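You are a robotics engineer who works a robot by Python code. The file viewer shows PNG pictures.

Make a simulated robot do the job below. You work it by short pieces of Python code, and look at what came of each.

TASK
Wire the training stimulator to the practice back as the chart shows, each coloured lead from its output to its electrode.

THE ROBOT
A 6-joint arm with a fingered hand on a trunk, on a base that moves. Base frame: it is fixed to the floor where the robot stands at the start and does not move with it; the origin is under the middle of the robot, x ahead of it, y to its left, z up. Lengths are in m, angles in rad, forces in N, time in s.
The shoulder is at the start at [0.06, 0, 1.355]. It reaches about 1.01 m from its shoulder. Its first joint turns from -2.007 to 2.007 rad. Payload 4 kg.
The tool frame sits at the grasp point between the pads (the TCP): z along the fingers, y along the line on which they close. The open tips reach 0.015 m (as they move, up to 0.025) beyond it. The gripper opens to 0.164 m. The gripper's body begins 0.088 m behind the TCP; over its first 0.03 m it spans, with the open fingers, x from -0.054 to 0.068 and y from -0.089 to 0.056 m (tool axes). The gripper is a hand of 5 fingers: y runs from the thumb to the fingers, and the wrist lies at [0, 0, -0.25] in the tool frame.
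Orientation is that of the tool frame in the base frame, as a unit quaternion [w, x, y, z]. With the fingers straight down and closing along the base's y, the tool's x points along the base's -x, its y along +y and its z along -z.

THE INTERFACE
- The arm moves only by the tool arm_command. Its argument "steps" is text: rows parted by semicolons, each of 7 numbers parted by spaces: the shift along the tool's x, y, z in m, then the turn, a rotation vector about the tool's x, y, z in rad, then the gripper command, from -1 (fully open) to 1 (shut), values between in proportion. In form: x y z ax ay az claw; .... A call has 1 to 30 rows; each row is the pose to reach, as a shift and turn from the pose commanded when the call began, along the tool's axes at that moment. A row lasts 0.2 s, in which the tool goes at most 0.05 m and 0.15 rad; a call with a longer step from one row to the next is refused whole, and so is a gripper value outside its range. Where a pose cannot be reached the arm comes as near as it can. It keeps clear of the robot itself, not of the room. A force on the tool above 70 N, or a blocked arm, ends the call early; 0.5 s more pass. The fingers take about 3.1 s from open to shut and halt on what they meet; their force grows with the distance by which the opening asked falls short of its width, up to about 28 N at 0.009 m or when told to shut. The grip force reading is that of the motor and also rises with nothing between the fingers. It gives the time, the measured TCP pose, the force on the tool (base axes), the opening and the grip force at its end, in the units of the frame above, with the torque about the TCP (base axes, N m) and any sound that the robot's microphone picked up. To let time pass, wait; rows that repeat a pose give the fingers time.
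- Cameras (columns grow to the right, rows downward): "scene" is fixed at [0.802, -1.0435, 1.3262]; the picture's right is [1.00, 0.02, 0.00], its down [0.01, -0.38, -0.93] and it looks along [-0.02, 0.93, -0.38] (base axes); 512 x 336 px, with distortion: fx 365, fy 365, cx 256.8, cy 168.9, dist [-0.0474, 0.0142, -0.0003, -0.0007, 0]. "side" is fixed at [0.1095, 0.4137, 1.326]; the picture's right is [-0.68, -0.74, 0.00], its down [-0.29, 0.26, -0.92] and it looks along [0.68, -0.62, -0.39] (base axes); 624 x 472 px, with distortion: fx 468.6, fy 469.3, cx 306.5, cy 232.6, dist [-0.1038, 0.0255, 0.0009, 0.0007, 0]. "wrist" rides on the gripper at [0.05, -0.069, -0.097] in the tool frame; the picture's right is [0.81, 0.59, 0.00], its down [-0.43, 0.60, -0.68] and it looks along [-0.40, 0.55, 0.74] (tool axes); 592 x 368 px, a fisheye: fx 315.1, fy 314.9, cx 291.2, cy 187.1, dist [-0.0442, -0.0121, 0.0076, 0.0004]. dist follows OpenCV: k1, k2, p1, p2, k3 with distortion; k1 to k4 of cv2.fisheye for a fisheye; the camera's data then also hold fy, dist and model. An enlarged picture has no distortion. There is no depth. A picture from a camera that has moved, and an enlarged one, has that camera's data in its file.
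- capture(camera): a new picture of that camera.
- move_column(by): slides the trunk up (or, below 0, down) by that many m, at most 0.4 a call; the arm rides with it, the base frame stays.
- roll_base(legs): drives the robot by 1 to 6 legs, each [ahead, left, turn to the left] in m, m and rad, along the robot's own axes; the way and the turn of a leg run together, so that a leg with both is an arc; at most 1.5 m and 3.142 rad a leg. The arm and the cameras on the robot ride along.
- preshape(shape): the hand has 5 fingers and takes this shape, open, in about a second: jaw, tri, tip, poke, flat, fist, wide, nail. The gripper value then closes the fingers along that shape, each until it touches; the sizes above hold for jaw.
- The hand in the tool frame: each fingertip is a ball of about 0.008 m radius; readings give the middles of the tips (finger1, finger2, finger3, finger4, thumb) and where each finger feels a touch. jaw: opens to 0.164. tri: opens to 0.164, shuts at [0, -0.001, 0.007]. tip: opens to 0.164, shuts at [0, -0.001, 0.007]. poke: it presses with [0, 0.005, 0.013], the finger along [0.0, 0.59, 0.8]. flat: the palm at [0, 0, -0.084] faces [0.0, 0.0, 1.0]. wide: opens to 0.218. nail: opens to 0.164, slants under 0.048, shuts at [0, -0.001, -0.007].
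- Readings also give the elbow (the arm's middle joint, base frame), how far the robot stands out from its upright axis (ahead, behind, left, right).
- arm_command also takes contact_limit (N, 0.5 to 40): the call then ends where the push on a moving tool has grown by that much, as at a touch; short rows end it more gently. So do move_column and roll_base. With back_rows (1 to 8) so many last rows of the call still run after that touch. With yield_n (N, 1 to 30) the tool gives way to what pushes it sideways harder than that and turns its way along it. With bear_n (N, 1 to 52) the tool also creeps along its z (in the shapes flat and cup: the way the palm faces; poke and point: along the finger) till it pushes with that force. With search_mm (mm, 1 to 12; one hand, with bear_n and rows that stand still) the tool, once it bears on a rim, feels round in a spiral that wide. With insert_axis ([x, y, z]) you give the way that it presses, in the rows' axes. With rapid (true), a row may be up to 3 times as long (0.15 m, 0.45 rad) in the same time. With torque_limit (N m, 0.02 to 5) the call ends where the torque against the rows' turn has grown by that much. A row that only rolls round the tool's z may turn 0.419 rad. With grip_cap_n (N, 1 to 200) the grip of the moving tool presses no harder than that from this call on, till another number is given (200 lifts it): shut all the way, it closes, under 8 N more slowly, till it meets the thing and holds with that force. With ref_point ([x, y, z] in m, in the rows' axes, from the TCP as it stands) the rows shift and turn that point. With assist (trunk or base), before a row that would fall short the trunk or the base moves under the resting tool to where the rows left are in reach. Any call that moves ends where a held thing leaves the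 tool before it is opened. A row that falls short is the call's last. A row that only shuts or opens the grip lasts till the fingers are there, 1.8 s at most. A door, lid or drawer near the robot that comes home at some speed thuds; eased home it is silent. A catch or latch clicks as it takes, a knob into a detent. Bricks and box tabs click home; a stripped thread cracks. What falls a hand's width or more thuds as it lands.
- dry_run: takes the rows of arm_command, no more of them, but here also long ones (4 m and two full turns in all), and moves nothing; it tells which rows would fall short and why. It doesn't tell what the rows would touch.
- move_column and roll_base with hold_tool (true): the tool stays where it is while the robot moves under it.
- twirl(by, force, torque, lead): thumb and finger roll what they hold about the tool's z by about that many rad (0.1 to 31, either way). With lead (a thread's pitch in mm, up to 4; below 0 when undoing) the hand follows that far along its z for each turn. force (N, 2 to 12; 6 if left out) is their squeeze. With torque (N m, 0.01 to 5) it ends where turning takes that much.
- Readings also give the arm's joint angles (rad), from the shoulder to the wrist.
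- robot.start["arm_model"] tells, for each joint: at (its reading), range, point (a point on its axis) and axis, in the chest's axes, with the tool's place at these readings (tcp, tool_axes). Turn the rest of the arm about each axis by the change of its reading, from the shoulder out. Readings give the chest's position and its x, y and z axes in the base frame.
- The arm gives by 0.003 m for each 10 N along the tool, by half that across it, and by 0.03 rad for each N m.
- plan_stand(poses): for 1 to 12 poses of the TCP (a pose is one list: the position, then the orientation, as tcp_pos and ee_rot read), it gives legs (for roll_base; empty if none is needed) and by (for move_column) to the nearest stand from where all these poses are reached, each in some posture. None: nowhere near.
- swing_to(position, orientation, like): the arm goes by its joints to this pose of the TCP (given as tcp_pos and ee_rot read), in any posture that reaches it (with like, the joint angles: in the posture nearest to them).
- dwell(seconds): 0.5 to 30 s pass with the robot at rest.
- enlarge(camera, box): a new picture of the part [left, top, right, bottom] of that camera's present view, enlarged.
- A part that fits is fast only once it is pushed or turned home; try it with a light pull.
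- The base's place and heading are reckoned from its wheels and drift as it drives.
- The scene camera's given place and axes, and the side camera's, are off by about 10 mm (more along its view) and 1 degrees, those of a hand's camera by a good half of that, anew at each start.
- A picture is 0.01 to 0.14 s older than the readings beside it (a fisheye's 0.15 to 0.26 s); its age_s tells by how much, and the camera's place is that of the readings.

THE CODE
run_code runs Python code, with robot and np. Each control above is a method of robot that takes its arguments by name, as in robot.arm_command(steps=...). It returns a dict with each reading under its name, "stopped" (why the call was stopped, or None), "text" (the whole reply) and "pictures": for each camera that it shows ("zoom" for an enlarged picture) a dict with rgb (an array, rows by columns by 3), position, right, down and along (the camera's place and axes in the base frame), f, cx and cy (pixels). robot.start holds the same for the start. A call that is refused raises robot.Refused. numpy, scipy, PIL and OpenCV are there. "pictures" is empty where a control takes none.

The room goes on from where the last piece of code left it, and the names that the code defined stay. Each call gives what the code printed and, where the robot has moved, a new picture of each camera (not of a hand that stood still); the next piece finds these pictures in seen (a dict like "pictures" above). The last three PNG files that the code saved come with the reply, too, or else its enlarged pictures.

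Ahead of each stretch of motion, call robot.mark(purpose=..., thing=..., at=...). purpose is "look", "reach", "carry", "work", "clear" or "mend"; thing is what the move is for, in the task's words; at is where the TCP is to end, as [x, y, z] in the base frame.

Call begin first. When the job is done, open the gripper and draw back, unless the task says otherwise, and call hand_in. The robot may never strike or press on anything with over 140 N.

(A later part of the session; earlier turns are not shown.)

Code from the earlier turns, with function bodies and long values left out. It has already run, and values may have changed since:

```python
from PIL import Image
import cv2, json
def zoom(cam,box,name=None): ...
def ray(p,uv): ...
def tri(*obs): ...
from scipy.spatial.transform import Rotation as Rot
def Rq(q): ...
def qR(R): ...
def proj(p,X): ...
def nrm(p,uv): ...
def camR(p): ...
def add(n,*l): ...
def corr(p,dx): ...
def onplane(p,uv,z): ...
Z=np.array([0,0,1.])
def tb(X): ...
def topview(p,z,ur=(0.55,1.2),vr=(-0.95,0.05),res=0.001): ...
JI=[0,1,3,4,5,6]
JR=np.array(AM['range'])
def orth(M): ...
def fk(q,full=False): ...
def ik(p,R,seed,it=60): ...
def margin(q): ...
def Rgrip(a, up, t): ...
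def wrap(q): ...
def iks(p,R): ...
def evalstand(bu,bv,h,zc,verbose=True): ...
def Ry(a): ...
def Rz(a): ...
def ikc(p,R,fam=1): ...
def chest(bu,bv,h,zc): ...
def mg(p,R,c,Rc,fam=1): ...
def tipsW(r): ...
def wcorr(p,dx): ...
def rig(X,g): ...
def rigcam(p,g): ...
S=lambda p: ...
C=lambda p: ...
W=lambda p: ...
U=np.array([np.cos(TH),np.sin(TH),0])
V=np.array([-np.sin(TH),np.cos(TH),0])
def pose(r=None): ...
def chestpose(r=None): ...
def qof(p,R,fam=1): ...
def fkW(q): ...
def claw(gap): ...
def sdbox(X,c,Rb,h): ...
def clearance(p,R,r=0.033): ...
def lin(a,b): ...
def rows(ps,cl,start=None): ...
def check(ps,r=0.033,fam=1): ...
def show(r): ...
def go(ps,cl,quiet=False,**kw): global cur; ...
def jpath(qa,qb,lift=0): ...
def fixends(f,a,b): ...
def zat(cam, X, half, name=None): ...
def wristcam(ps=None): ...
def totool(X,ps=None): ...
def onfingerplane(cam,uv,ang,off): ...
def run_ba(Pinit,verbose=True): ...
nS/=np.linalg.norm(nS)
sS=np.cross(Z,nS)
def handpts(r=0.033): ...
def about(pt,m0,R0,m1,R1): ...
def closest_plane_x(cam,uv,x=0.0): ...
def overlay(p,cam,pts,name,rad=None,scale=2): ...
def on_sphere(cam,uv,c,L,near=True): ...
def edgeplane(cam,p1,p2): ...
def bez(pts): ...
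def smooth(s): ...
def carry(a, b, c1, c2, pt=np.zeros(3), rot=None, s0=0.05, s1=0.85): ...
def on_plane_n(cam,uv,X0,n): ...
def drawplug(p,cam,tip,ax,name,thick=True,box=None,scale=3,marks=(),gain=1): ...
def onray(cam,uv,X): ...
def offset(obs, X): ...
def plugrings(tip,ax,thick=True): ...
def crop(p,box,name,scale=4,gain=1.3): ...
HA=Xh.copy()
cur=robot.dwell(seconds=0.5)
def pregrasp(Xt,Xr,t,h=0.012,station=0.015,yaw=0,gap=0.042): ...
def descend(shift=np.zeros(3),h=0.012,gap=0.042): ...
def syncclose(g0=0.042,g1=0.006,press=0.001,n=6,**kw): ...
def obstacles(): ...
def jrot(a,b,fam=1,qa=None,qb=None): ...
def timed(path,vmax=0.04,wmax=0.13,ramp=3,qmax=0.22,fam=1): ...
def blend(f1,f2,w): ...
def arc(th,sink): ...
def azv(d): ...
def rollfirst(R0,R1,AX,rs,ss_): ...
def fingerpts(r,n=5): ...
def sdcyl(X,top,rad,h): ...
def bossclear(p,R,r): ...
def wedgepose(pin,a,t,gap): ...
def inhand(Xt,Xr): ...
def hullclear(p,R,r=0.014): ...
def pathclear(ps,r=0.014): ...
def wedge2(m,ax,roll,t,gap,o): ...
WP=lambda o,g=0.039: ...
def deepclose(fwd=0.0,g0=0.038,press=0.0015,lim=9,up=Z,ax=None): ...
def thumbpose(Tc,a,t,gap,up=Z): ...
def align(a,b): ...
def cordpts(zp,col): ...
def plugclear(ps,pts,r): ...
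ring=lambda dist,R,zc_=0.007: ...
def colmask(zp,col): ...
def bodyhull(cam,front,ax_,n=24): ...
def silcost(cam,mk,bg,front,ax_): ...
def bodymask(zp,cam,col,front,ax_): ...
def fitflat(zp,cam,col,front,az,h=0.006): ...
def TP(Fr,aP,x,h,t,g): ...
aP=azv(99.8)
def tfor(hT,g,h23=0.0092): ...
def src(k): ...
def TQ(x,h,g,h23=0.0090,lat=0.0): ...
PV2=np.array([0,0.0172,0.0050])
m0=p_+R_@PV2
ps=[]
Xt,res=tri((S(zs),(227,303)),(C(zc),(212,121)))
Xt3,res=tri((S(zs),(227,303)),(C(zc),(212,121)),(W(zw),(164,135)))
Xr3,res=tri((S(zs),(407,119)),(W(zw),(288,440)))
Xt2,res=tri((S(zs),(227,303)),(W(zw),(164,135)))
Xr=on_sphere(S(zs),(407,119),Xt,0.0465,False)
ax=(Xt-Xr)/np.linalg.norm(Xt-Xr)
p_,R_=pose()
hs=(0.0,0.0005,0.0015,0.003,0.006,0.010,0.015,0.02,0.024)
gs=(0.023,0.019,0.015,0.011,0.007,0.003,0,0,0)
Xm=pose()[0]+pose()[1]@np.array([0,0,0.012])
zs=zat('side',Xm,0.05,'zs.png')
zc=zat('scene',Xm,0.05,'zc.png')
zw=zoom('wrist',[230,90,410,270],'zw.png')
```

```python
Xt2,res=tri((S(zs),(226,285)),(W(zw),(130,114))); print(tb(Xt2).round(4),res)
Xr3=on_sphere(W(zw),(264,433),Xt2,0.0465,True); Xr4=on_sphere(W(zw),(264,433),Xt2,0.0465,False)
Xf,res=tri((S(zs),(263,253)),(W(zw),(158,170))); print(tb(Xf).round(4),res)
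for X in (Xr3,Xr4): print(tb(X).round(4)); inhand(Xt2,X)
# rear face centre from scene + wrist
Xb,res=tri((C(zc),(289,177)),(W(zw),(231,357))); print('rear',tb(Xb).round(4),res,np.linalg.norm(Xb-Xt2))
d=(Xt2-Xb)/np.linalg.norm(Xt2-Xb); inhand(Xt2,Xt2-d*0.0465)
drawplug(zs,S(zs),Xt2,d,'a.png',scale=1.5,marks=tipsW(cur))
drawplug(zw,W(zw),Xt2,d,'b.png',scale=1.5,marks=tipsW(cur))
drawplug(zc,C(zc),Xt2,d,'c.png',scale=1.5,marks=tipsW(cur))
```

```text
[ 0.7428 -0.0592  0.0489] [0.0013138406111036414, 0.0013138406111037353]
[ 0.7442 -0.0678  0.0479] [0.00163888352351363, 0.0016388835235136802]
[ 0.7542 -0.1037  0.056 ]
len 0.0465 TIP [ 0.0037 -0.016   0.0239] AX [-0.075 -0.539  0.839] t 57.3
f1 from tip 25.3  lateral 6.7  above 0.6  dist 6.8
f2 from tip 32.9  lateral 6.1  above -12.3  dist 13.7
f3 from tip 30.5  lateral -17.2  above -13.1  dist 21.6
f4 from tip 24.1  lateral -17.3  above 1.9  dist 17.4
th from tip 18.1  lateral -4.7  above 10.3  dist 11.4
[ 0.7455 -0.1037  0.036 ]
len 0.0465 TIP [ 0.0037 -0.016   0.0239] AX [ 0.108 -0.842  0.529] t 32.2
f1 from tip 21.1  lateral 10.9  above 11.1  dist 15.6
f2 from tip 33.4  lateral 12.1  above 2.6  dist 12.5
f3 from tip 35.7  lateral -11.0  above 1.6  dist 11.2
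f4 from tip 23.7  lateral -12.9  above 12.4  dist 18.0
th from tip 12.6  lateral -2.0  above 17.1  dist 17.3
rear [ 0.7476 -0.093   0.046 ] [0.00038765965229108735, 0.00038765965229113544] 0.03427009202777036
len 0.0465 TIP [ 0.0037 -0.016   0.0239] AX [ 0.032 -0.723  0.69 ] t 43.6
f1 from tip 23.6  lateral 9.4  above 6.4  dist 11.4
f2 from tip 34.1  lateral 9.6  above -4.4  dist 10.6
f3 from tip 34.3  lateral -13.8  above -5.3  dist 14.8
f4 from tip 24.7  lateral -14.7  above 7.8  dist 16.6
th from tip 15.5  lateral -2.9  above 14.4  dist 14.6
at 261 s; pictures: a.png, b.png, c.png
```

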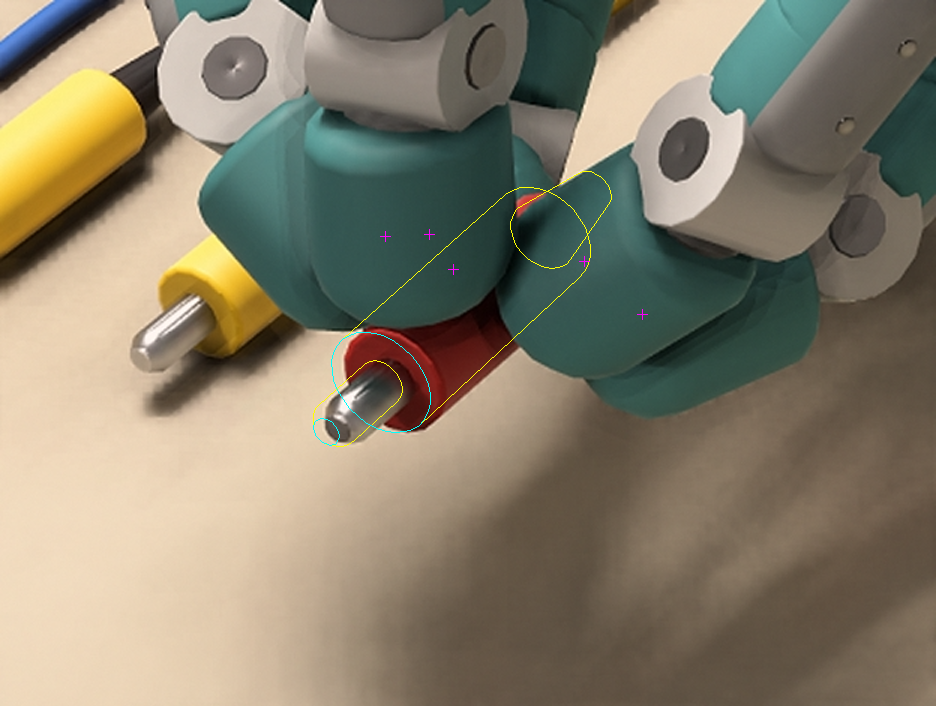

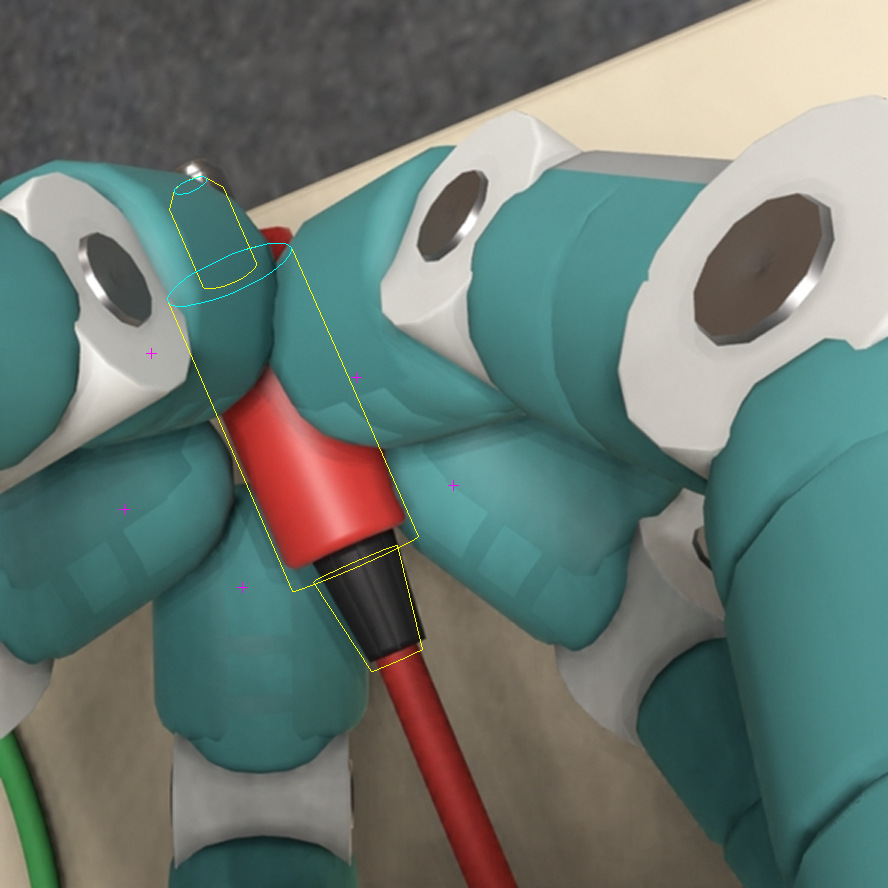

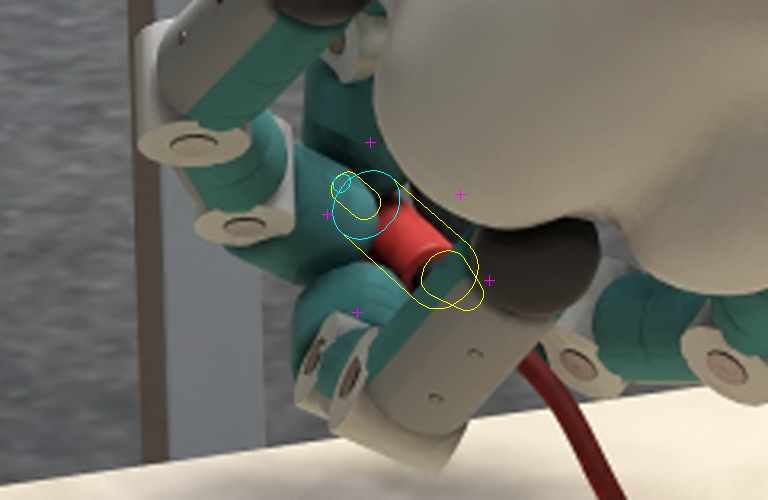

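```python
TIP=np.array([0.0015,-0.016,0.024]); AXT=np.array([0.02,-0.728,0.685]); AXT/=np.linalg.norm(AXT)
def plugpose(tip,a,up,TIP_=None,AX_=None):
    TIP_=TIP if TIP_ is None else TIP_; AX_=AXT if AX_ is None else AX_
    t=np.arctan2(AX_[2],-AX_[1]); R=Rgrip(a,up,t); R=align(R@AX_,a)@R
    return tip-R@TIP_,R
pa=pose(); pb=plugpose(HA-nS*0.02,nS,Z)
print(qof(*pa,1).round(2)); 
for fam in (1,-1,2):
    try: print(fam,qof(*pb,fam).round(2))
    except Exception as e: print(fam,e)
f=lin(pa,pb)
for s in np.linspace(0,1,11): print(round(s,1),qof(*f(s),1).round(2))
print(JR)
```

```text
[-0.67  1.36  0.    1.45  1.39  0.86  0.44]
1 [-0.84  1.31  0.    1.48 -2.31  0.48 -0.38]
-1 [-0.84  1.31  0.    1.48  0.83 -0.48  2.77]
2 [-0.84  1.31  0.    1.48 -2.31  0.48 -0.38]
0.0 [-0.67  1.36  0.    1.45  1.39  0.86  0.44]
0.1 [-0.65  1.34  0.    1.52  1.58  0.8   0.4 ]
0.2 [-0.65  1.31  0.    1.58  1.78  0.75  0.35]
0.3 [-0.65  1.29  0.    1.63  2.    0.71  0.29]
0.4 [-0.67  1.28  0.    1.67  2.23  0.68  0.24]
0.5 [-0.69  1.27  0.    1.69  2.47  0.65  0.19]
0.6 [-0.72  1.26  0.    1.69  2.72  0.62  0.14]
0.7 [-0.75  1.26  0.    1.67  2.98  0.58  0.07]
0.8 [-0.79  1.27  0.    1.64 -3.02  0.54 -0.02]
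0.9 [-0.82  1.28  0.    1.57 -2.69  0.5  -0.17]
1.0 [-0.84  1.31  0.    1.48 -2.31  0.48 -0.38]
[[-1.9548  1.9548]
 [-0.3142  2.7053]
 [ 0.      0.    ]
 [ 0.0349  2.5656]
 [-2.8623  2.8623]
 [-1.4137  1.4137]
 [-3.002   3.002 ]]
at 261 s; pictures: none, as the robot has not moved
```

```python
from scipy.optimize import least_squares
def wcarry(a,b,qa,qb,c1,c2,pt,s0=0.05,s1=0.85):
    # pt follows a Bezier while the three wrist joints run evenly from qa to qb
    A=a[0]+a[1]@pt; B=b[0]+b[1]@pt; fb=bez([A,A+c1,B+c2,B])
    def raw(s):
        u=np.clip((s-s0)/(s1-s0),0,1); u=0.5*smooth(u)+0.5*u
        q=qa+(qb-qa)*u; X=fb(s)
        def res(x):
            q_=q.copy(); q_[[0,1,3]]=x; p,R=fkW(q_); return p+R@pt-X
        q[[0,1,3]]=least_squares(res,q[[0,1,3]]).x
        return q
    ss=np.linspace(0,1,41); Q=np.array([raw(s) for s in ss])
    from scipy.interpolate import CubicSpline
    cs=CubicSpline(ss,Q)
    return fixends(lambda s:fkW(cs(s)),a,b),cs
def timedq(path,qf,vmax=0.04,wmax=0.13,ramp=3,qmax=0.22):
    ss=np.linspace(0,1,201); ps=[path(s) for s in ss]; qs=qf(ss); dq=np.abs(np.diff(qs,axis=0)).max(1)
    d=[max(np.linalg.norm(b[0]-a[0])/vmax,np.linalg.norm(Rot.from_matrix(a[1].T@b[1]).as_rotvec())/wmax,x/qmax) for a,b,x in zip(ps[:-1],ps[1:],dq)]
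    cum=np.r_[0,np.cumsum(d)]+1e-9*ss; n=1
    while True:
        w=np.array([min(1,(i+1)/(ramp+1),(n-i)/(ramp+1)) for i in range(n)])
        if w.sum()>=cum[-1]: break
        n+=1
    sl=[np.interp(x,cum,ss) for x in np.cumsum(w)/w.sum()*cum[-1]]
    return [path(s) for s in sl],qf(np.array(sl))
pa=pose(); pb=plugpose(HA-nS*0.022,nS,Z)
qa=qof(*pa,1); qb=qof(*pb,-1)
f,cs=wcarry(pa,pb,qa,qb,Z*0.05,-nS*0.07+Z*0.03,TIP,0.03,0.9)
ps,Q=timedq(f,cs,vmax=0.03,wmax=0.125,qmax=0.2); print(len(ps))
for (p,R),q in zip(ps,Q): print(tb(p+R@TIP).round(3),'ax',np.round([R@AXT@U,R@AXT@V,R@AXT@Z],2),q[JI].round(2),hullclear(p,R))
print(robot.dry_run(steps=rows(ps,1.0))['text'])
```

```text
21
[ 0.741 -0.06   0.055] ax [-0.14  0.99  0.08] [-0.67  1.34  1.47  1.39  0.85  0.46] {}
[ 0.743 -0.062  0.06 ] ax [-0.11  0.99  0.04] [-0.68  1.3   1.5   1.37  0.81  0.52] {}
[ 0.747 -0.066  0.065] ax [-0.05  1.   -0.02] [-0.69  1.26  1.53  1.35  0.75  0.62] {}
[ 0.754 -0.073  0.071] ax [ 0.03  0.99 -0.1 ] [-0.71  1.21  1.57  1.32  0.67  0.76] {}
[ 0.762 -0.08   0.074] ax [ 0.12  0.98 -0.18] [-0.73  1.16  1.61  1.28  0.6   0.9 ] {}
[ 0.77  -0.087  0.077] ax [ 0.21  0.95 -0.25] [-0.74  1.13  1.63  1.25  0.52  1.04] {}
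[ 0.779 -0.095  0.079] ax [ 0.3   0.9  -0.31] [-0.76  1.1   1.66  1.21  0.43  1.18] {}
[ 0.788 -0.104  0.08 ] ax [ 0.4   0.85 -0.35] [-0.78  1.08  1.68  1.18  0.35  1.32] {}
[ 0.798 -0.112  0.081] ax [ 0.49  0.78 -0.39] [-0.79  1.06  1.69  1.15  0.27  1.46] {}
[ 0.808 -0.121  0.081] ax [ 0.58  0.71 -0.4 ] [-0.81  1.05  1.7   1.11  0.19  1.6 ] {}
[ 0.819 -0.13   0.081] ax [ 0.67  0.62 -0.4 ] [-0.83  1.05  1.71  1.08  0.11  1.74] {}
[ 0.83  -0.139  0.08 ] ax [ 0.75  0.54 -0.39] [-0.84  1.05  1.71  1.04  0.03  1.89] {}
[ 0.842 -0.148  0.079] ax [ 0.82  0.44 -0.36] [-0.85  1.06  1.71  1.01 -0.05  2.03] {}
[ 0.854 -0.157  0.077] ax [ 0.88  0.35 -0.32] [-0.86  1.08  1.71  0.97 -0.13  2.17] {}
[ 0.867 -0.166  0.075] ax [ 0.93  0.26 -0.26] [-0.87  1.1   1.69  0.94 -0.21  2.31] {}
[ 0.881 -0.175  0.073] ax [ 0.96  0.17 -0.2 ] [-0.87  1.13  1.68  0.91 -0.29  2.44] {}
[ 0.895 -0.184  0.069] ax [ 0.99  0.08 -0.14] [-0.87  1.17  1.65  0.87 -0.37  2.57] {}
[ 0.912 -0.192  0.065] ax [ 1.   -0.01 -0.07] [-0.87  1.22  1.61  0.84 -0.44  2.7 ] {}
[ 0.927 -0.198  0.06 ] ax [ 1.   -0.07 -0.02] [-0.86  1.26  1.56  0.83 -0.48  2.77] {}
[ 0.94  -0.202  0.055] ax [ 1.   -0.08 -0.01] [-0.85  1.29  1.52  0.83 -0.48  2.77] {}
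[ 0.946 -0.203  0.053] ax [ 1.   -0.08  0.  ] [-0.84  1.3   1.49  0.83 -0.48  2.77] {}
every row is in reach
fingertips at the last pose, as now bent (base frame): [[0.937, 0.143, 0.86], [0.927, 0.14, 0.848], [0.92, 0.162, 0.848], [0.929, 0.166, 0.86], [0.941, 0.157, 0.867]]
at 261 s; pictures: scene, wrist, side
```

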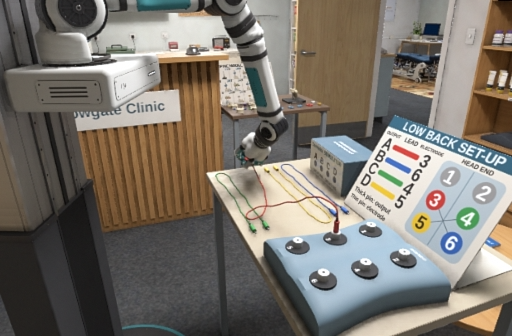

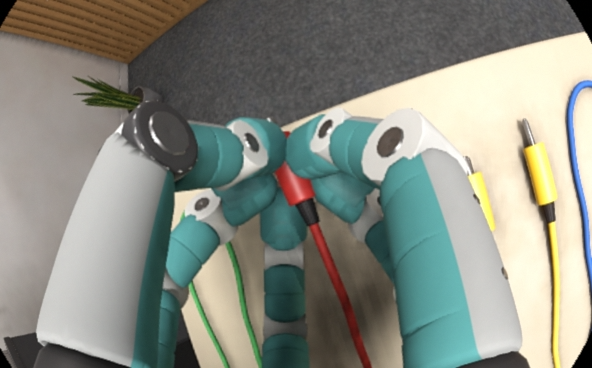

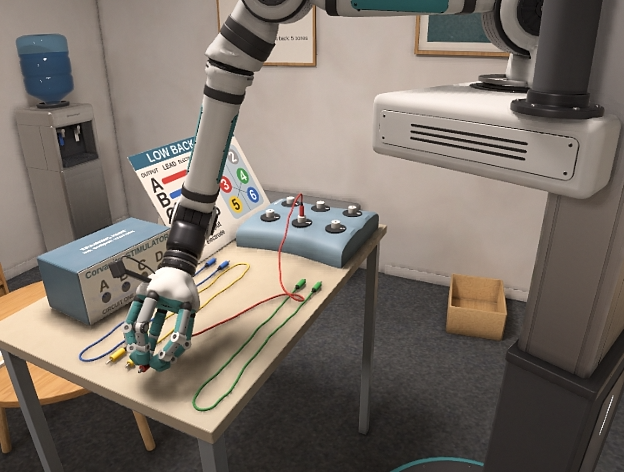

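```python
robot.mark(purpose='carry',thing='red lead, thick pin to output A',at=list(map(float,pb[0])))
r=go(ps,1.0,grip_cap_n=9)
Xm=HA-nS*0.015
zs=zat('side',Xm,0.05,'zs.png'); zc=zat('scene',Xm,0.05,'zc.png'); zw=zoom('wrist',[220,50,400,230],'zw.png')
```

```text
time: 264.4
tcp_pos: [0.813, 0.1575, 0.8968]
ee_rot: [-0.164, 0.949, -0.26, 0.075]
ft_force: [1.2, -0.1, 0.5]
wrist_torque: [0.01, 0.0, -0.04]
finger_gap: 0.0254
grip_force: 8.9
shape: jaw
fingertips: [[0.0104, -0.0037, 0.0028], [0.0112, 0.0111, 0.0023], [-0.0114, 0.01, 0.0033], [-0.0107, -0.0041, 0.0017], [0.0008, -0.0127, 0.0026]]
touch: [[0.0066, -0.0016, 0.0032], [0.0067, 0.0095, 0.002], [-0.0064, 0.0081, 0.0019], [-0.0062, -0.0005, 0.003], -]
joint angles: [-0.841, 1.059, 0.0, 1.707, 0.922, 0.014, 2.021]
elbow: [0.6308, -0.0522, 1.4952]
out of reach, approached as far as the arm can: row 13 (row 13: the arm can't take that pose from this posture; short by 0.009 m and 0.105 rad)
joints allow a turn about the tool's z of: [2.793, -6.283]
trunk travel left (down, up): [-0.883, 0.107]
robot x, y, heading: [0.3492, -0.2908, -0.01]
stands out: [0.536, 0.328, 0.5, 0.308]
chest position: [0.3524, -0.2877, 1.353]
chest axes: [[1.0, -0.0073, -0.0013], [0.0073, 1.0, -0.0026], [0.0013, 0.0026, 1.0]]
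at 264 s; pictures: scene, wrist, side, zs.png, zc.png, zw.png
```

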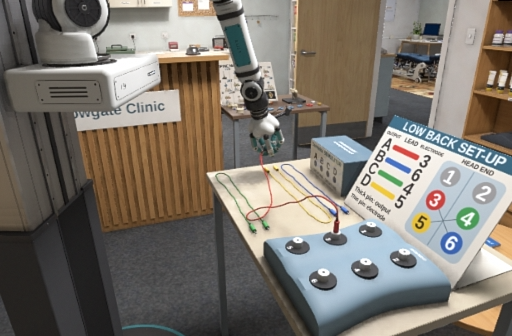

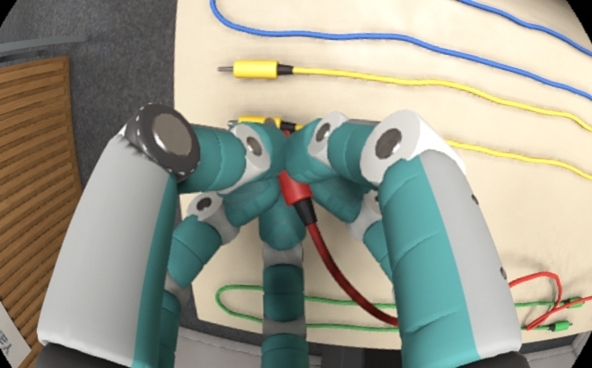

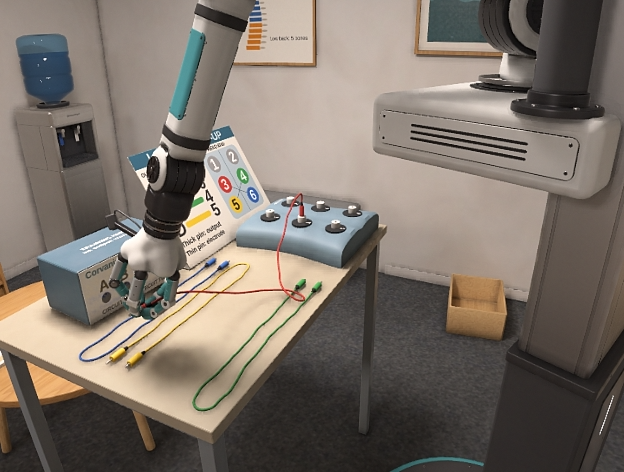

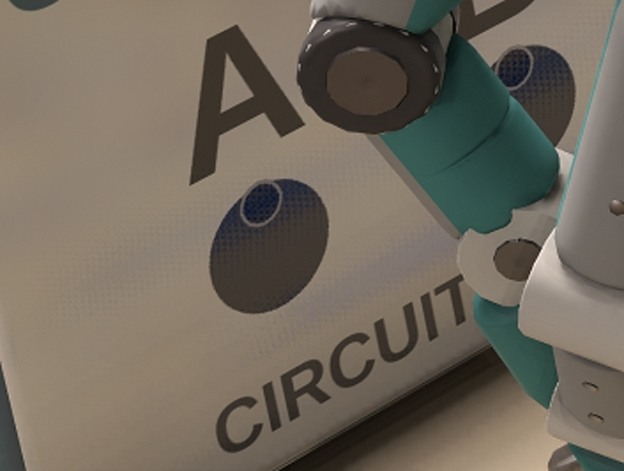

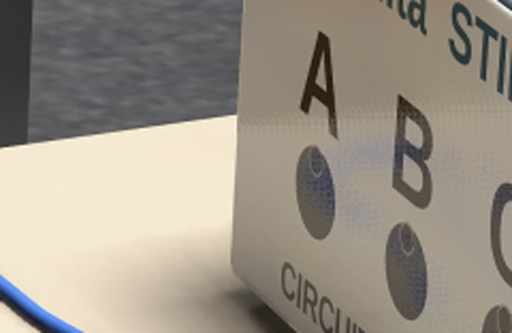

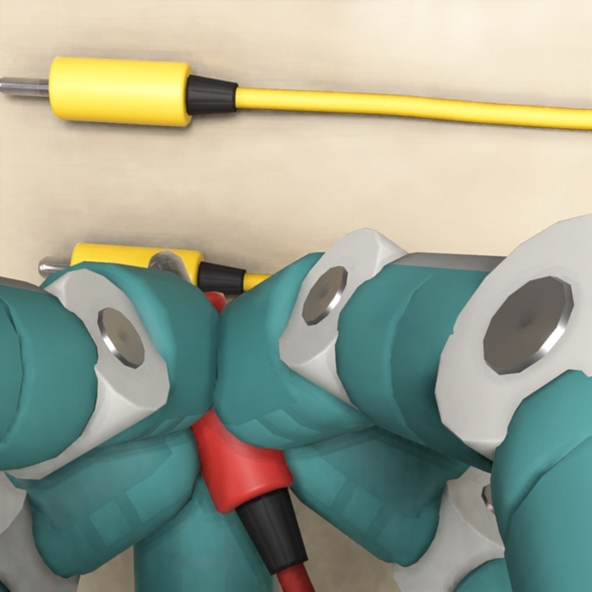

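```python
qa=np.array(cur['joint_angles']) if 'joint_angles' in cur else None
print([k for k in cur.keys()])
pb=plugpose(HA-nS*0.024,nS,Z); qb=qof(*pb,-1)
qa=np.array([-0.841,1.059,0.0,1.707,0.922,0.014,2.021])
g=jpath(qa,qb)
for s in np.linspace(0,1,9):
    p,R=g(s); print(tb(p+R@TIP).round(3),round((HA-p-R@TIP)@nS,3),hullclear(p,R))
```

```text
['stopped', 'text', 'time', 'tcp_pos', 'ee_rot', 'ft_force', 'wrist_torque', 'finger_gap', 'grip_force', 'shape', 'fingertips', 'touch', 'joint angles', 'elbow', 'out of reach, approached as far as the arm can', "joints allow a turn about the tool's z of", 'trunk travel left (down, up)', 'robot x, y, heading', 'stands out', 'chest position', 'chest axes', 'pictures']
[ 0.834 -0.14   0.079] 0.139 {}
[ 0.851 -0.148  0.073] 0.122 {}
[ 0.866 -0.157  0.067] 0.106 {}
[ 0.881 -0.165  0.063] 0.09 {}
[ 0.896 -0.173  0.059] 0.075 {}
[ 0.909 -0.181  0.056] 0.061 {}
[ 0.922 -0.188  0.054] 0.048 {}
[ 0.934 -0.196  0.053] 0.035 {}
[ 0.944 -0.203  0.053] 0.024 {}
at 264 s; pictures: none, as the robot has not moved
```

```python
def quat(R):
    x,y,z,w=Rot.from_matrix(R).as_quat(); return [float(w),float(x),float(y),float(z)]
try:
    cur=robot.swing_to(position=list(map(float,pb[0])),orientation=quat(pb[1]),like=list(map(float,qb)))
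    print(cur['text'])
except robot.Refused as e: print('refused',e)
Xm=HA-nS*0.015
zs=zat('side',Xm,0.05,'zs.png'); zc=zat('scene',Xm,0.05,'zc.png'); zw=zoom('wrist',[220,50,400,230],'zw.png')
```

```text
refused it found no way there; nothing moved
at 264 s; pictures: scene, wrist, side, zs.png, zc.png, zw.png
```

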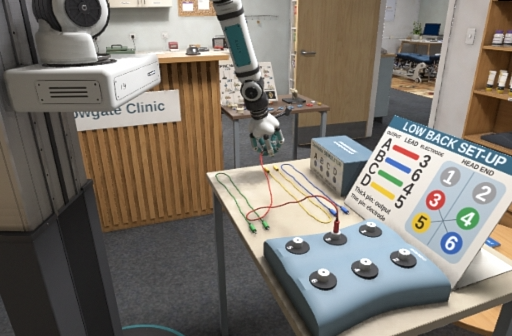

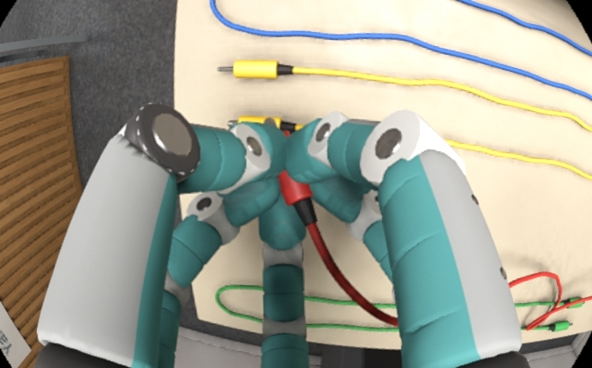

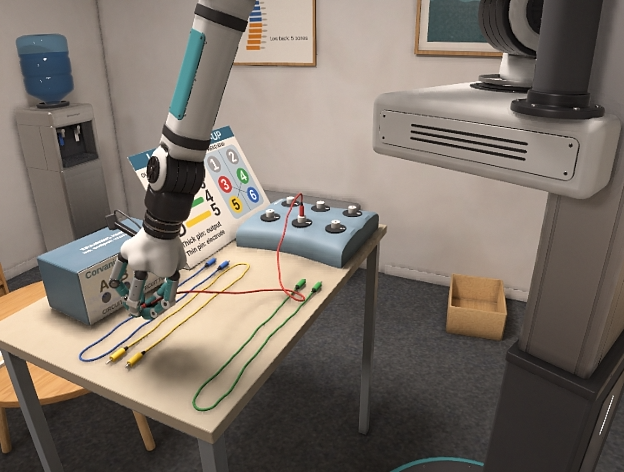

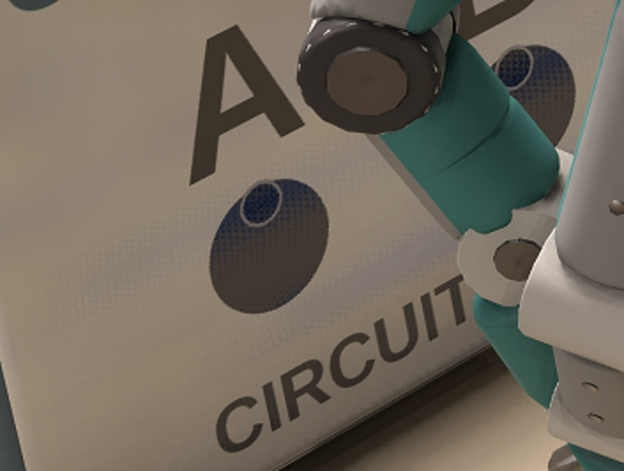

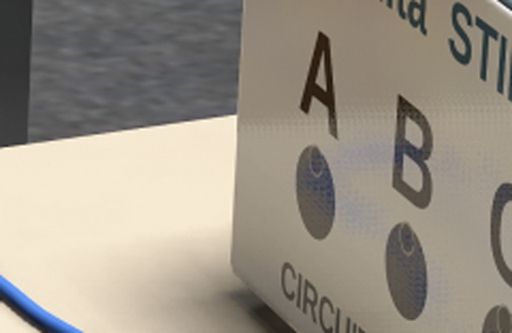

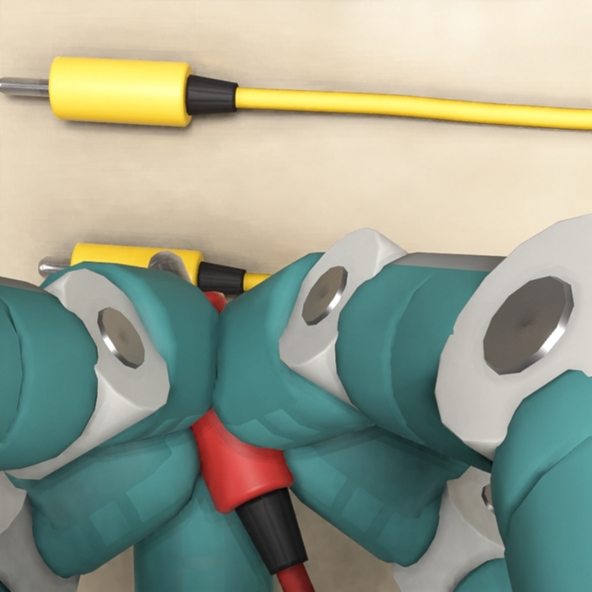

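```python
pa=pose()
f,cs=wcarry(pa,pb,qa,qb,nS*0.03,-nS*0.04+Z*0.01,TIP,0.0,0.85)
ps,Q=timedq(f,cs,vmax=0.03,wmax=0.14,qmax=0.2,ramp=1); print(len(ps))
for (p,R),q in zip(ps,Q): print(tb(p+R@TIP).round(3),q[JI].round(2),hullclear(p,R))
print(robot.dry_run(steps=rows(ps,1.0))['text'])
print(robot.dry_run(steps=rows(ps[-1:],1.0))['text'])
print(robot.start['arm_model'])
```

```text
8
[ 0.844 -0.143  0.08 ] [-0.85  1.07  1.7   0.91 -0.03  2.08] {}
[ 0.858 -0.15   0.078] [-0.86  1.09  1.69  0.9  -0.11  2.21] {}
[ 0.871 -0.159  0.075] [-0.86  1.11  1.68  0.88 -0.19  2.33] {}
[ 0.883 -0.169  0.071] [-0.87  1.14  1.66  0.86 -0.27  2.46] {}
[ 0.896 -0.179  0.067] [-0.87  1.18  1.64  0.85 -0.35  2.58] {}
[ 0.911 -0.19   0.062] [-0.87  1.22  1.6   0.83 -0.43  2.7 ] {}
[ 0.932 -0.2    0.056] [-0.85  1.28  1.54  0.82 -0.48  2.78] {}
[ 0.944 -0.202  0.053] [-0.84  1.3   1.5   0.82 -0.48  2.78] {}
every row is in reach
fingertips at the last pose, as now bent (base frame): [[0.933, 0.142, 0.86], [0.924, 0.138, 0.849], [0.918, 0.159, 0.849], [0.927, 0.162, 0.86], [0.937, 0.154, 0.865]]
every row is in reach
fingertips at the last pose, as now bent (base frame): [[0.933, 0.142, 0.86], [0.924, 0.138, 0.849], [0.918, 0.159, 0.849], [0.927, 0.162, 0.86], [0.937, 0.154, 0.865]]
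{'at': [0.74194, 0.23946, 0.0, 2.0635, -0.00017, 0.83863, -2.31274], 'range': [[-1.95477, 1.95477], [-0.31416, 2.70526], [0.0, 0.0], [0.03491, 2.56563], [-2.86234, 2.86234], [-1.41372, 1.41372], [-3.00197, 3.00197]], 'point': [[0.059, 0.0002, -0.0996], [0.059, 0.0003, 0.0004], [0.0774, -0.0167, 0.1032], [0.1483, -0.0818, 0.3339], [0.2384, -0.1644, 0.2765], [0.3893, -0.3026, 0.0929], [0.3893, -0.3026, 0.0229]], 'axis': [[0.0008, -0.0002, -1.0], [0.6758, 0.7371, 0.0004], [0.0, 0.0, 0.0], [0.6758, 0.7371, 0.0004], [0.5488, -0.5027, -0.6679], [0.6757, 0.7372, 0.0003], [0.0007, -0.0003, -1.0]], 'slides': [False, False, False, False, False, False, False], 'tcp': [0.3895, -0.3027, -0.1571], 'tool_axes': [[-1.0, 0.0, -0.0007], [0.0, 1.0, -0.0003], [0.0007, -0.0003, -1.0]]}
at 264 s; pictures: scene, wrist, side
```

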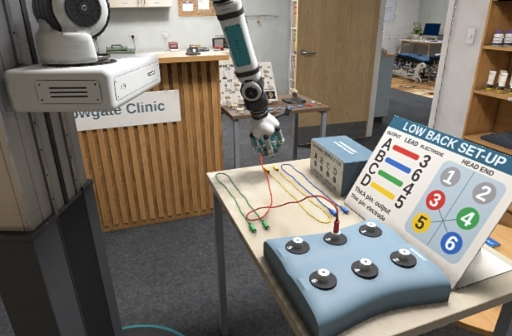

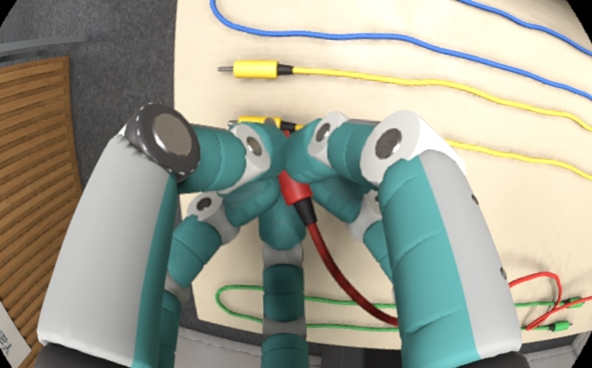

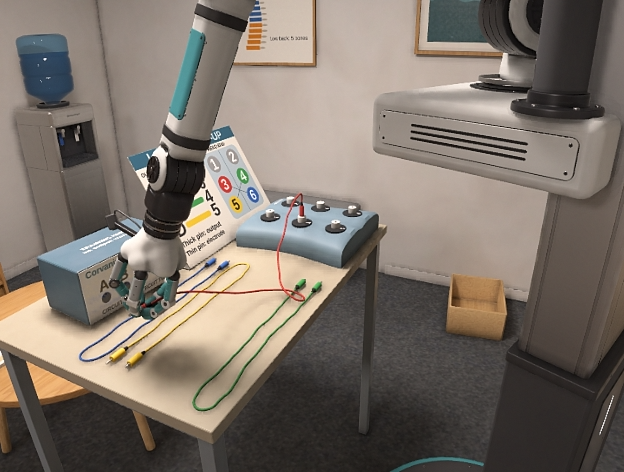

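```python
q1=qa.copy(); q1[5]=-0.115; q1[1]+=0.02; q1[3]-=0.04
g=fixends(jpath(qa,qa),pa,pa); dR=pa[1]@fkW(qa)[1].T; dp=pa[0]-fkW(qa)[0]
p1,R1=fkW(q1); P1=(p1+dp,dR@R1)
f,cs=wcarry(P1,pb,q1,qb,nS*0.03,-nS*0.04+Z*0.01,TIP,0.0,0.85)
ps,Q=timedq(f,cs,vmax=0.03,wmax=0.14,qmax=0.2,ramp=1); ps=[P1]+ps; Q=np.vstack([q1,Q])
for (p,R),q in zip(ps,Q): print(tb(p+R@TIP).round(3),q[JI].round(2),hullclear(p,R))
print(np.linalg.norm(P1[0]-pa[0]),Rot.from_matrix(P1[1]@pa[1].T).magnitude())
r=go(ps,1.0)
Xm=HA-nS*0.015
zs=zat('side',Xm,0.05,'zs.png'); zc=zat('scene',Xm,0.05,'zc.png'); zw=zoom('wrist',[220,50,400,230],'zw.png')
```

```text
[ 0.877 -0.151  0.091] [-0.84  1.08  1.67  0.92 -0.12  2.02] {}
[ 0.885 -0.153  0.09 ] [-0.84  1.09  1.65  0.91 -0.15  2.09] {}
[ 0.895 -0.16   0.086] [-0.85  1.12  1.64  0.89 -0.22  2.23] {}
[ 0.902 -0.169  0.08 ] [-0.86  1.15  1.63  0.87 -0.29  2.38] {}
[ 0.909 -0.179  0.074] [-0.86  1.18  1.62  0.86 -0.36  2.52] {}
[ 0.917 -0.189  0.066] [-0.86  1.22  1.6   0.84 -0.43  2.66] {}
[ 0.932 -0.199  0.057] [-0.85  1.27  1.54  0.82 -0.48  2.78] {}
[ 0.944 -0.202  0.053] [-0.84  1.3   1.5   0.82 -0.48  2.78] {}
0.041696124912506446 0.1419804840925335
time: 267.2
tcp_pos: [0.925, 0.1495, 0.8567]
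ee_rot: [-0.297, 0.751, -0.547, 0.221]
ft_force: [-0.2, -0.2, 0.2]
wrist_torque: [0.0, 0.0, -0.01]
finger_gap: 0.0254
grip_force: 9.1
shape: jaw
fingertips: [[0.0104, -0.0037, 0.0028], [0.0112, 0.0111, 0.0023], [-0.011, 0.0096, 0.0036], [-0.0107, -0.0041, 0.0017], [0.0008, -0.0127, 0.0026]]
touch: [[0.0055, -0.0012, 0.0022], [0.0056, 0.0097, 0.0021], [-0.0062, 0.0079, 0.0019], [-0.007, -0.0019, 0.0033], -]
joint angles: [-0.845, 1.309, 0.0, 1.489, 0.841, -0.492, 2.761]
elbow: [0.6438, -0.0318, 1.4088]
joints allow a turn about the tool's z of: [0.175, -5.76]
trunk travel left (down, up): [-0.883, 0.107]
robot x, y, heading: [0.3492, -0.2908, -0.01]
stands out: [0.6, 0.328, 0.499, 0.308]
chest position: [0.3526, -0.2876, 1.353]
chest axes: [[1.0, -0.0073, -0.0014], [0.0073, 1.0, -0.0027], [0.0014, 0.0027, 1.0]]
at 267 s; pictures: scene, wrist, side, zs.png, zc.png, zw.png
```

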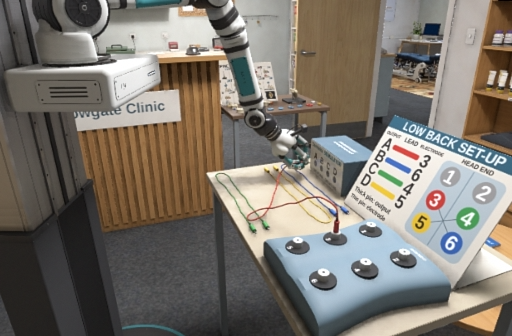

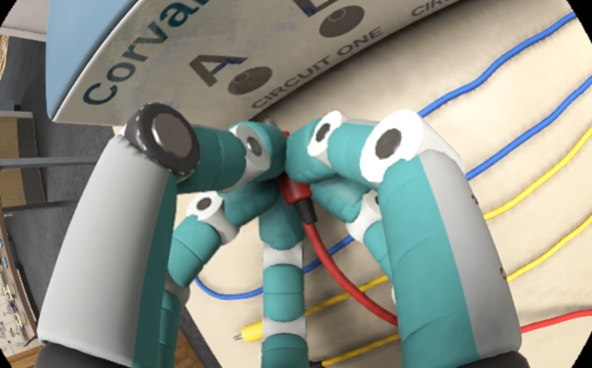

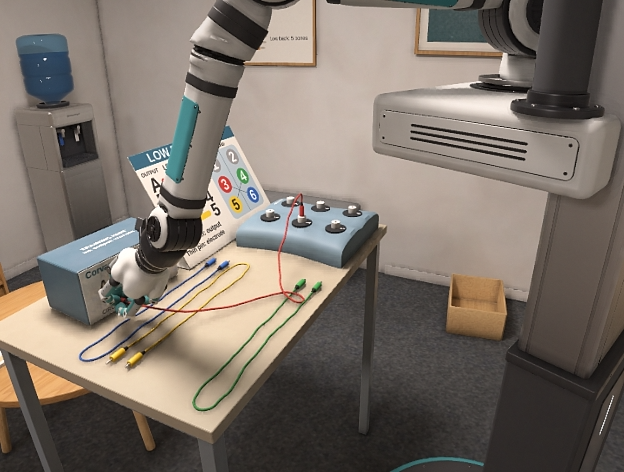

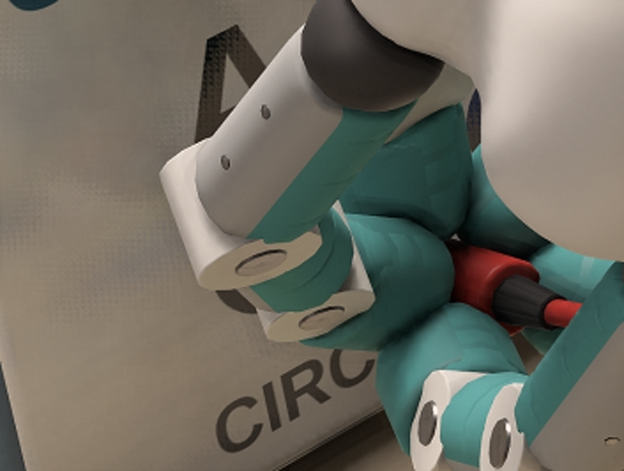

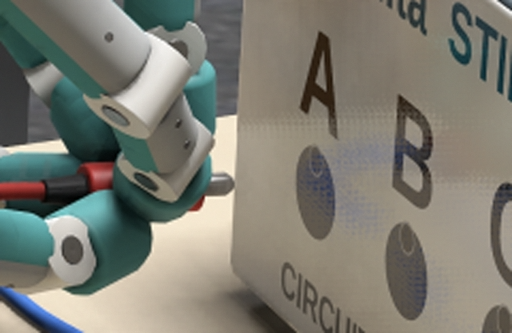

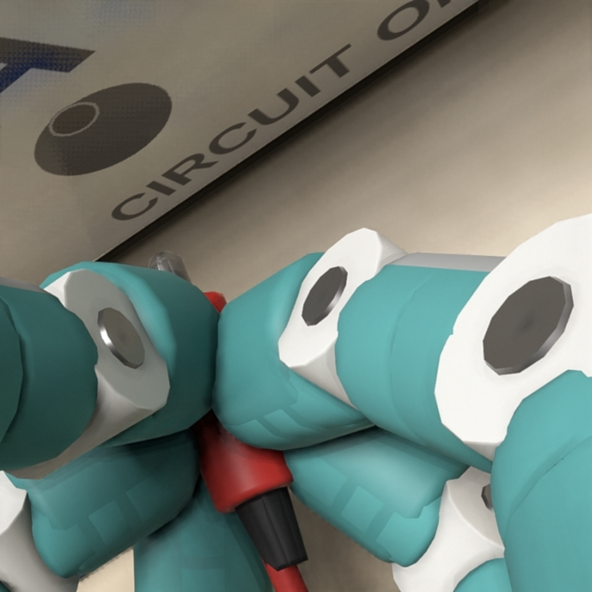

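```python
Xt,res=tri((C(zc),(235,184)),(W(zw),(160,258))); print('tip',tb(Xt).round(4),res)
Xh,res=tri((C(zc),(317,161)),(W(zw),(75,118))); print('hole',tb(Xh).round(4),res,tb(HA).round(4))
Xr,res=tri((C(zc),(46,189)),(W(zw),(288,566))); print('relief',tb(Xr).round(4),res)
Xr2,res=tri((C(zc),(46,189)),(S(zs),(550,313))); print('relief s',tb(Xr2).round(4),res)
T_,A_=inhand(Xt,Xr)
d=(Xt-Xr)/np.linalg.norm(Xt-Xr); print('ax in panel frame',np.round([d@nS,d@sS,d@Z],3))
dl=offset([(C(zc),(235,184),(317,161),0.0006),(W(zw),(160,258),(75,118),0.0004)],Xt); print('offset',np.round([dl@nS,dl@sS,dl@Z],4))
print('pred tip',tb(pose()[0]+pose()[1]@TIP).round(4), sS)
```

```text
tip [ 0.9474 -0.2034  0.0493] [0.00024776111372612063, 0.0002477611137263742]
hole [ 0.9692 -0.2036  0.0525] [0.0010217681633100393, 0.0010217681633098853] [ 0.9684 -0.2045  0.0526]
relief [ 0.9015 -0.199   0.0528] [0.000646556618240678, 0.0006465566182406141]
relief s [ 0.9003 -0.1995  0.0531] [0.000231199499319239, 0.00023119949931904934]
len 0.0463 TIP [ 0.0002 -0.018   0.0279] AX [ 0.027 -0.673  0.739] t 47.7
f1 from tip 27.9  lateral 11.0  above 6.3  dist 12.6
f2 from tip 38.3  lateral 12.0  above -4.3  dist 12.8
f3 from tip 36.9  lateral -10.2  above -4.1  dist 11.0
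f4 from tip 29.1  lateral -10.1  above 7.3  dist 12.5
th from tip 22.3  lateral 1.2  above 13.1  dist 13.1
ax in panel frame [ 0.997 -0.011 -0.074]
resid mm [np.float64(1.08), np.float64(0.48)] sd mm [0.596  0.6326 0.8084]
offset [0.0221 0.0016 0.0032]
pred tip [ 0.9432 -0.2044  0.0508] [-0.2885  0.9575  0.    ]
at 267 s; pictures: none, as the robot has not moved
```

```python
TIP,AXT=T_,A_
pa=pose(); Rb=align(pa[1]@AXT,nS)@pa[1]
tipb=pa[0]+pa[1]@TIP+nS*(0.0221-0.004)+sS*0.0010+Z*0.0032
pb=(tipb-Rb@TIP,Rb)
f=about(TIP,pa[0]+pa[1]@TIP,pa[1],tipb,Rb)
ps=[f(s) for s in (0.15,0.4,0.68,0.9,1)]
print(pathclear(ps),qof(*pb,-1).round(2))
r=go(ps,1.0)
Xm=HA-nS*0.012
zc=zat('scene',Xm,0.04,'zc.png'); zw=zoom('wrist',[230,70,350,190],'zw.png'); zs=zat('side',Xm,0.05,'zs.png')
```

```text
{'stim': 0.0134} [-0.84  1.34  0.    1.46  0.76 -0.56  2.82]
time: 268.6
tcp_pos: [0.9421, 0.1559, 0.858]
ee_rot: [-0.327, 0.741, -0.536, 0.239]
ft_force: [-0.3, -1.0, -0.3]
wrist_torque: [0.0, -0.01, 0.0]
finger_gap: 0.0254
grip_force: 8.8
shape: jaw
fingertips: [[0.0104, -0.0037, 0.0028], [0.0112, 0.0111, 0.0023], [-0.0111, 0.0097, 0.0029], [-0.0107, -0.0041, 0.0017], [0.0008, -0.0127, 0.0026]]
touch: [[0.006, -0.0026, 0.003], [0.0064, 0.0084, 0.0009], [-0.0063, 0.0084, 0.0009], [-0.0072, -0.0007, 0.0031], -]
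joint angles: [-0.84, 1.344, 0.0, 1.454, 0.77, -0.559, 2.813]
elbow: [0.6485, -0.0309, 1.3956]
joints allow a turn about the tool's z of: [0.175, -5.76]
trunk travel left (down, up): [-0.883, 0.107]
robot x, y, heading: [0.3492, -0.2908, -0.01]
stands out: [0.611, 0.328, 0.504, 0.308]
chest position: [0.3527, -0.2876, 1.353]
chest axes: [[1.0, -0.0073, -0.0014], [0.0073, 1.0, -0.0027], [0.0015, 0.0027, 1.0]]
at 269 s; pictures: scene, wrist, side, zc.png, zw.png, zs.png
```

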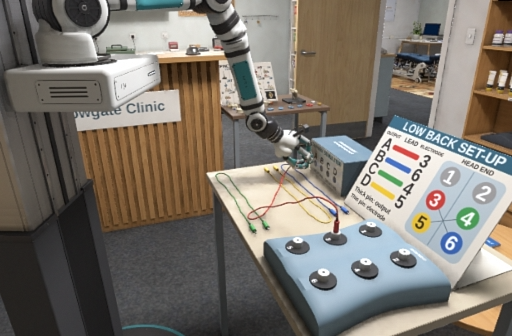

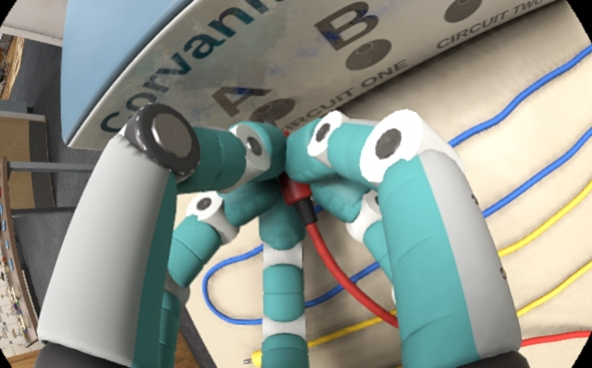

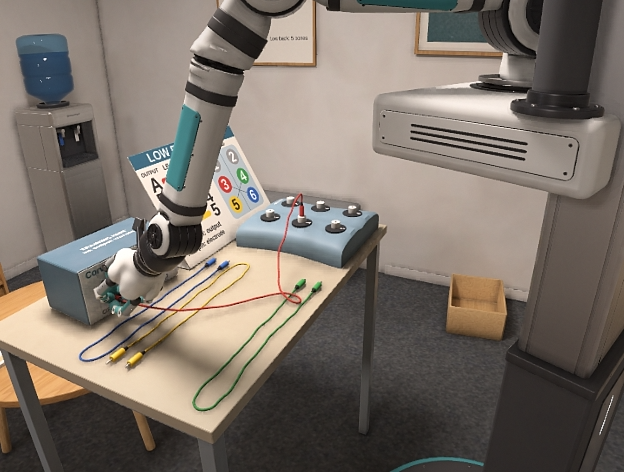

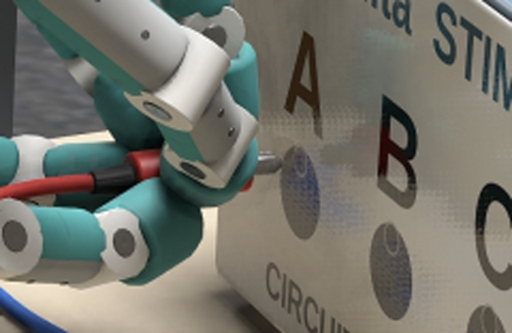

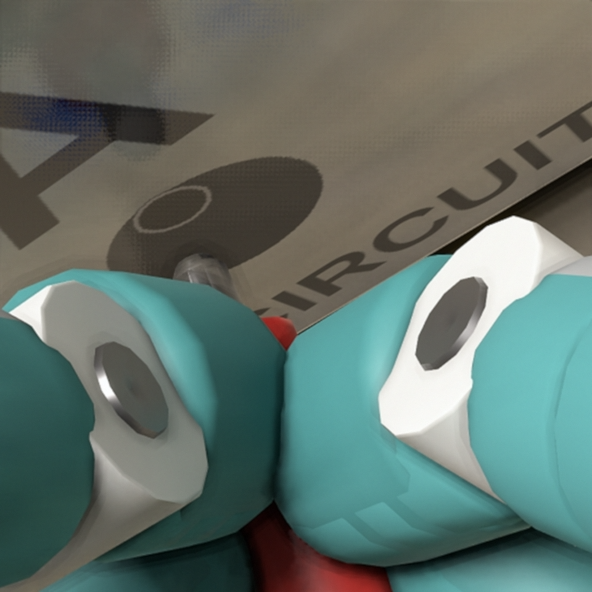

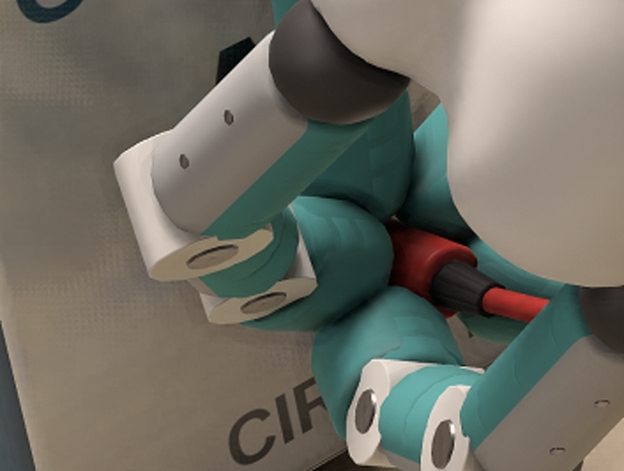

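```python
def crop(p,box,name,scale=5,gain=1.3,marks=()):
    im=np.clip(np.array(p['rgb']).astype(float)*gain,0,255).astype(np.uint8)[box[1]:box[3],box[0]:box[2]]
    im=cv2.resize(im,None,fx=scale,fy=scale,interpolation=cv2.INTER_CUBIC)
    for m in marks: cv2.drawMarker(im,(int((m[0]-box[0]+.5)*scale),int((m[1]-box[1]+.5)*scale)),(255,0,255),cv2.MARKER_CROSS,14,1)
    Image.fromarray(im).save(name)
crop(zc,(230,120,350,210),'a.png',6,1.5,[(282,161),(300,161)])
crop(zw,(110,170,270,310),'b.png',5,1.8,[(196,263),(172,209)])
dl=offset([(C(zc),(282,161),(300,161),0.0006),(W(zw),(196,263),(172,209),0.0004)],pose()[0]+pose()[1]@TIP); print('offset',np.round([dl@nS,dl@sS,dl@Z],4))
print(proj(W(zw),pose()[0]+pose()[1]@TIP))
```

```text
resid mm [np.float64(0.8), np.float64(0.36)] sd mm [0.5588 0.6295 0.8186]
offset [ 0.0056  0.0004 -0.0005]
[[166.9778 247.6822]]
at 269 s; pictures: a.png, b.png
```

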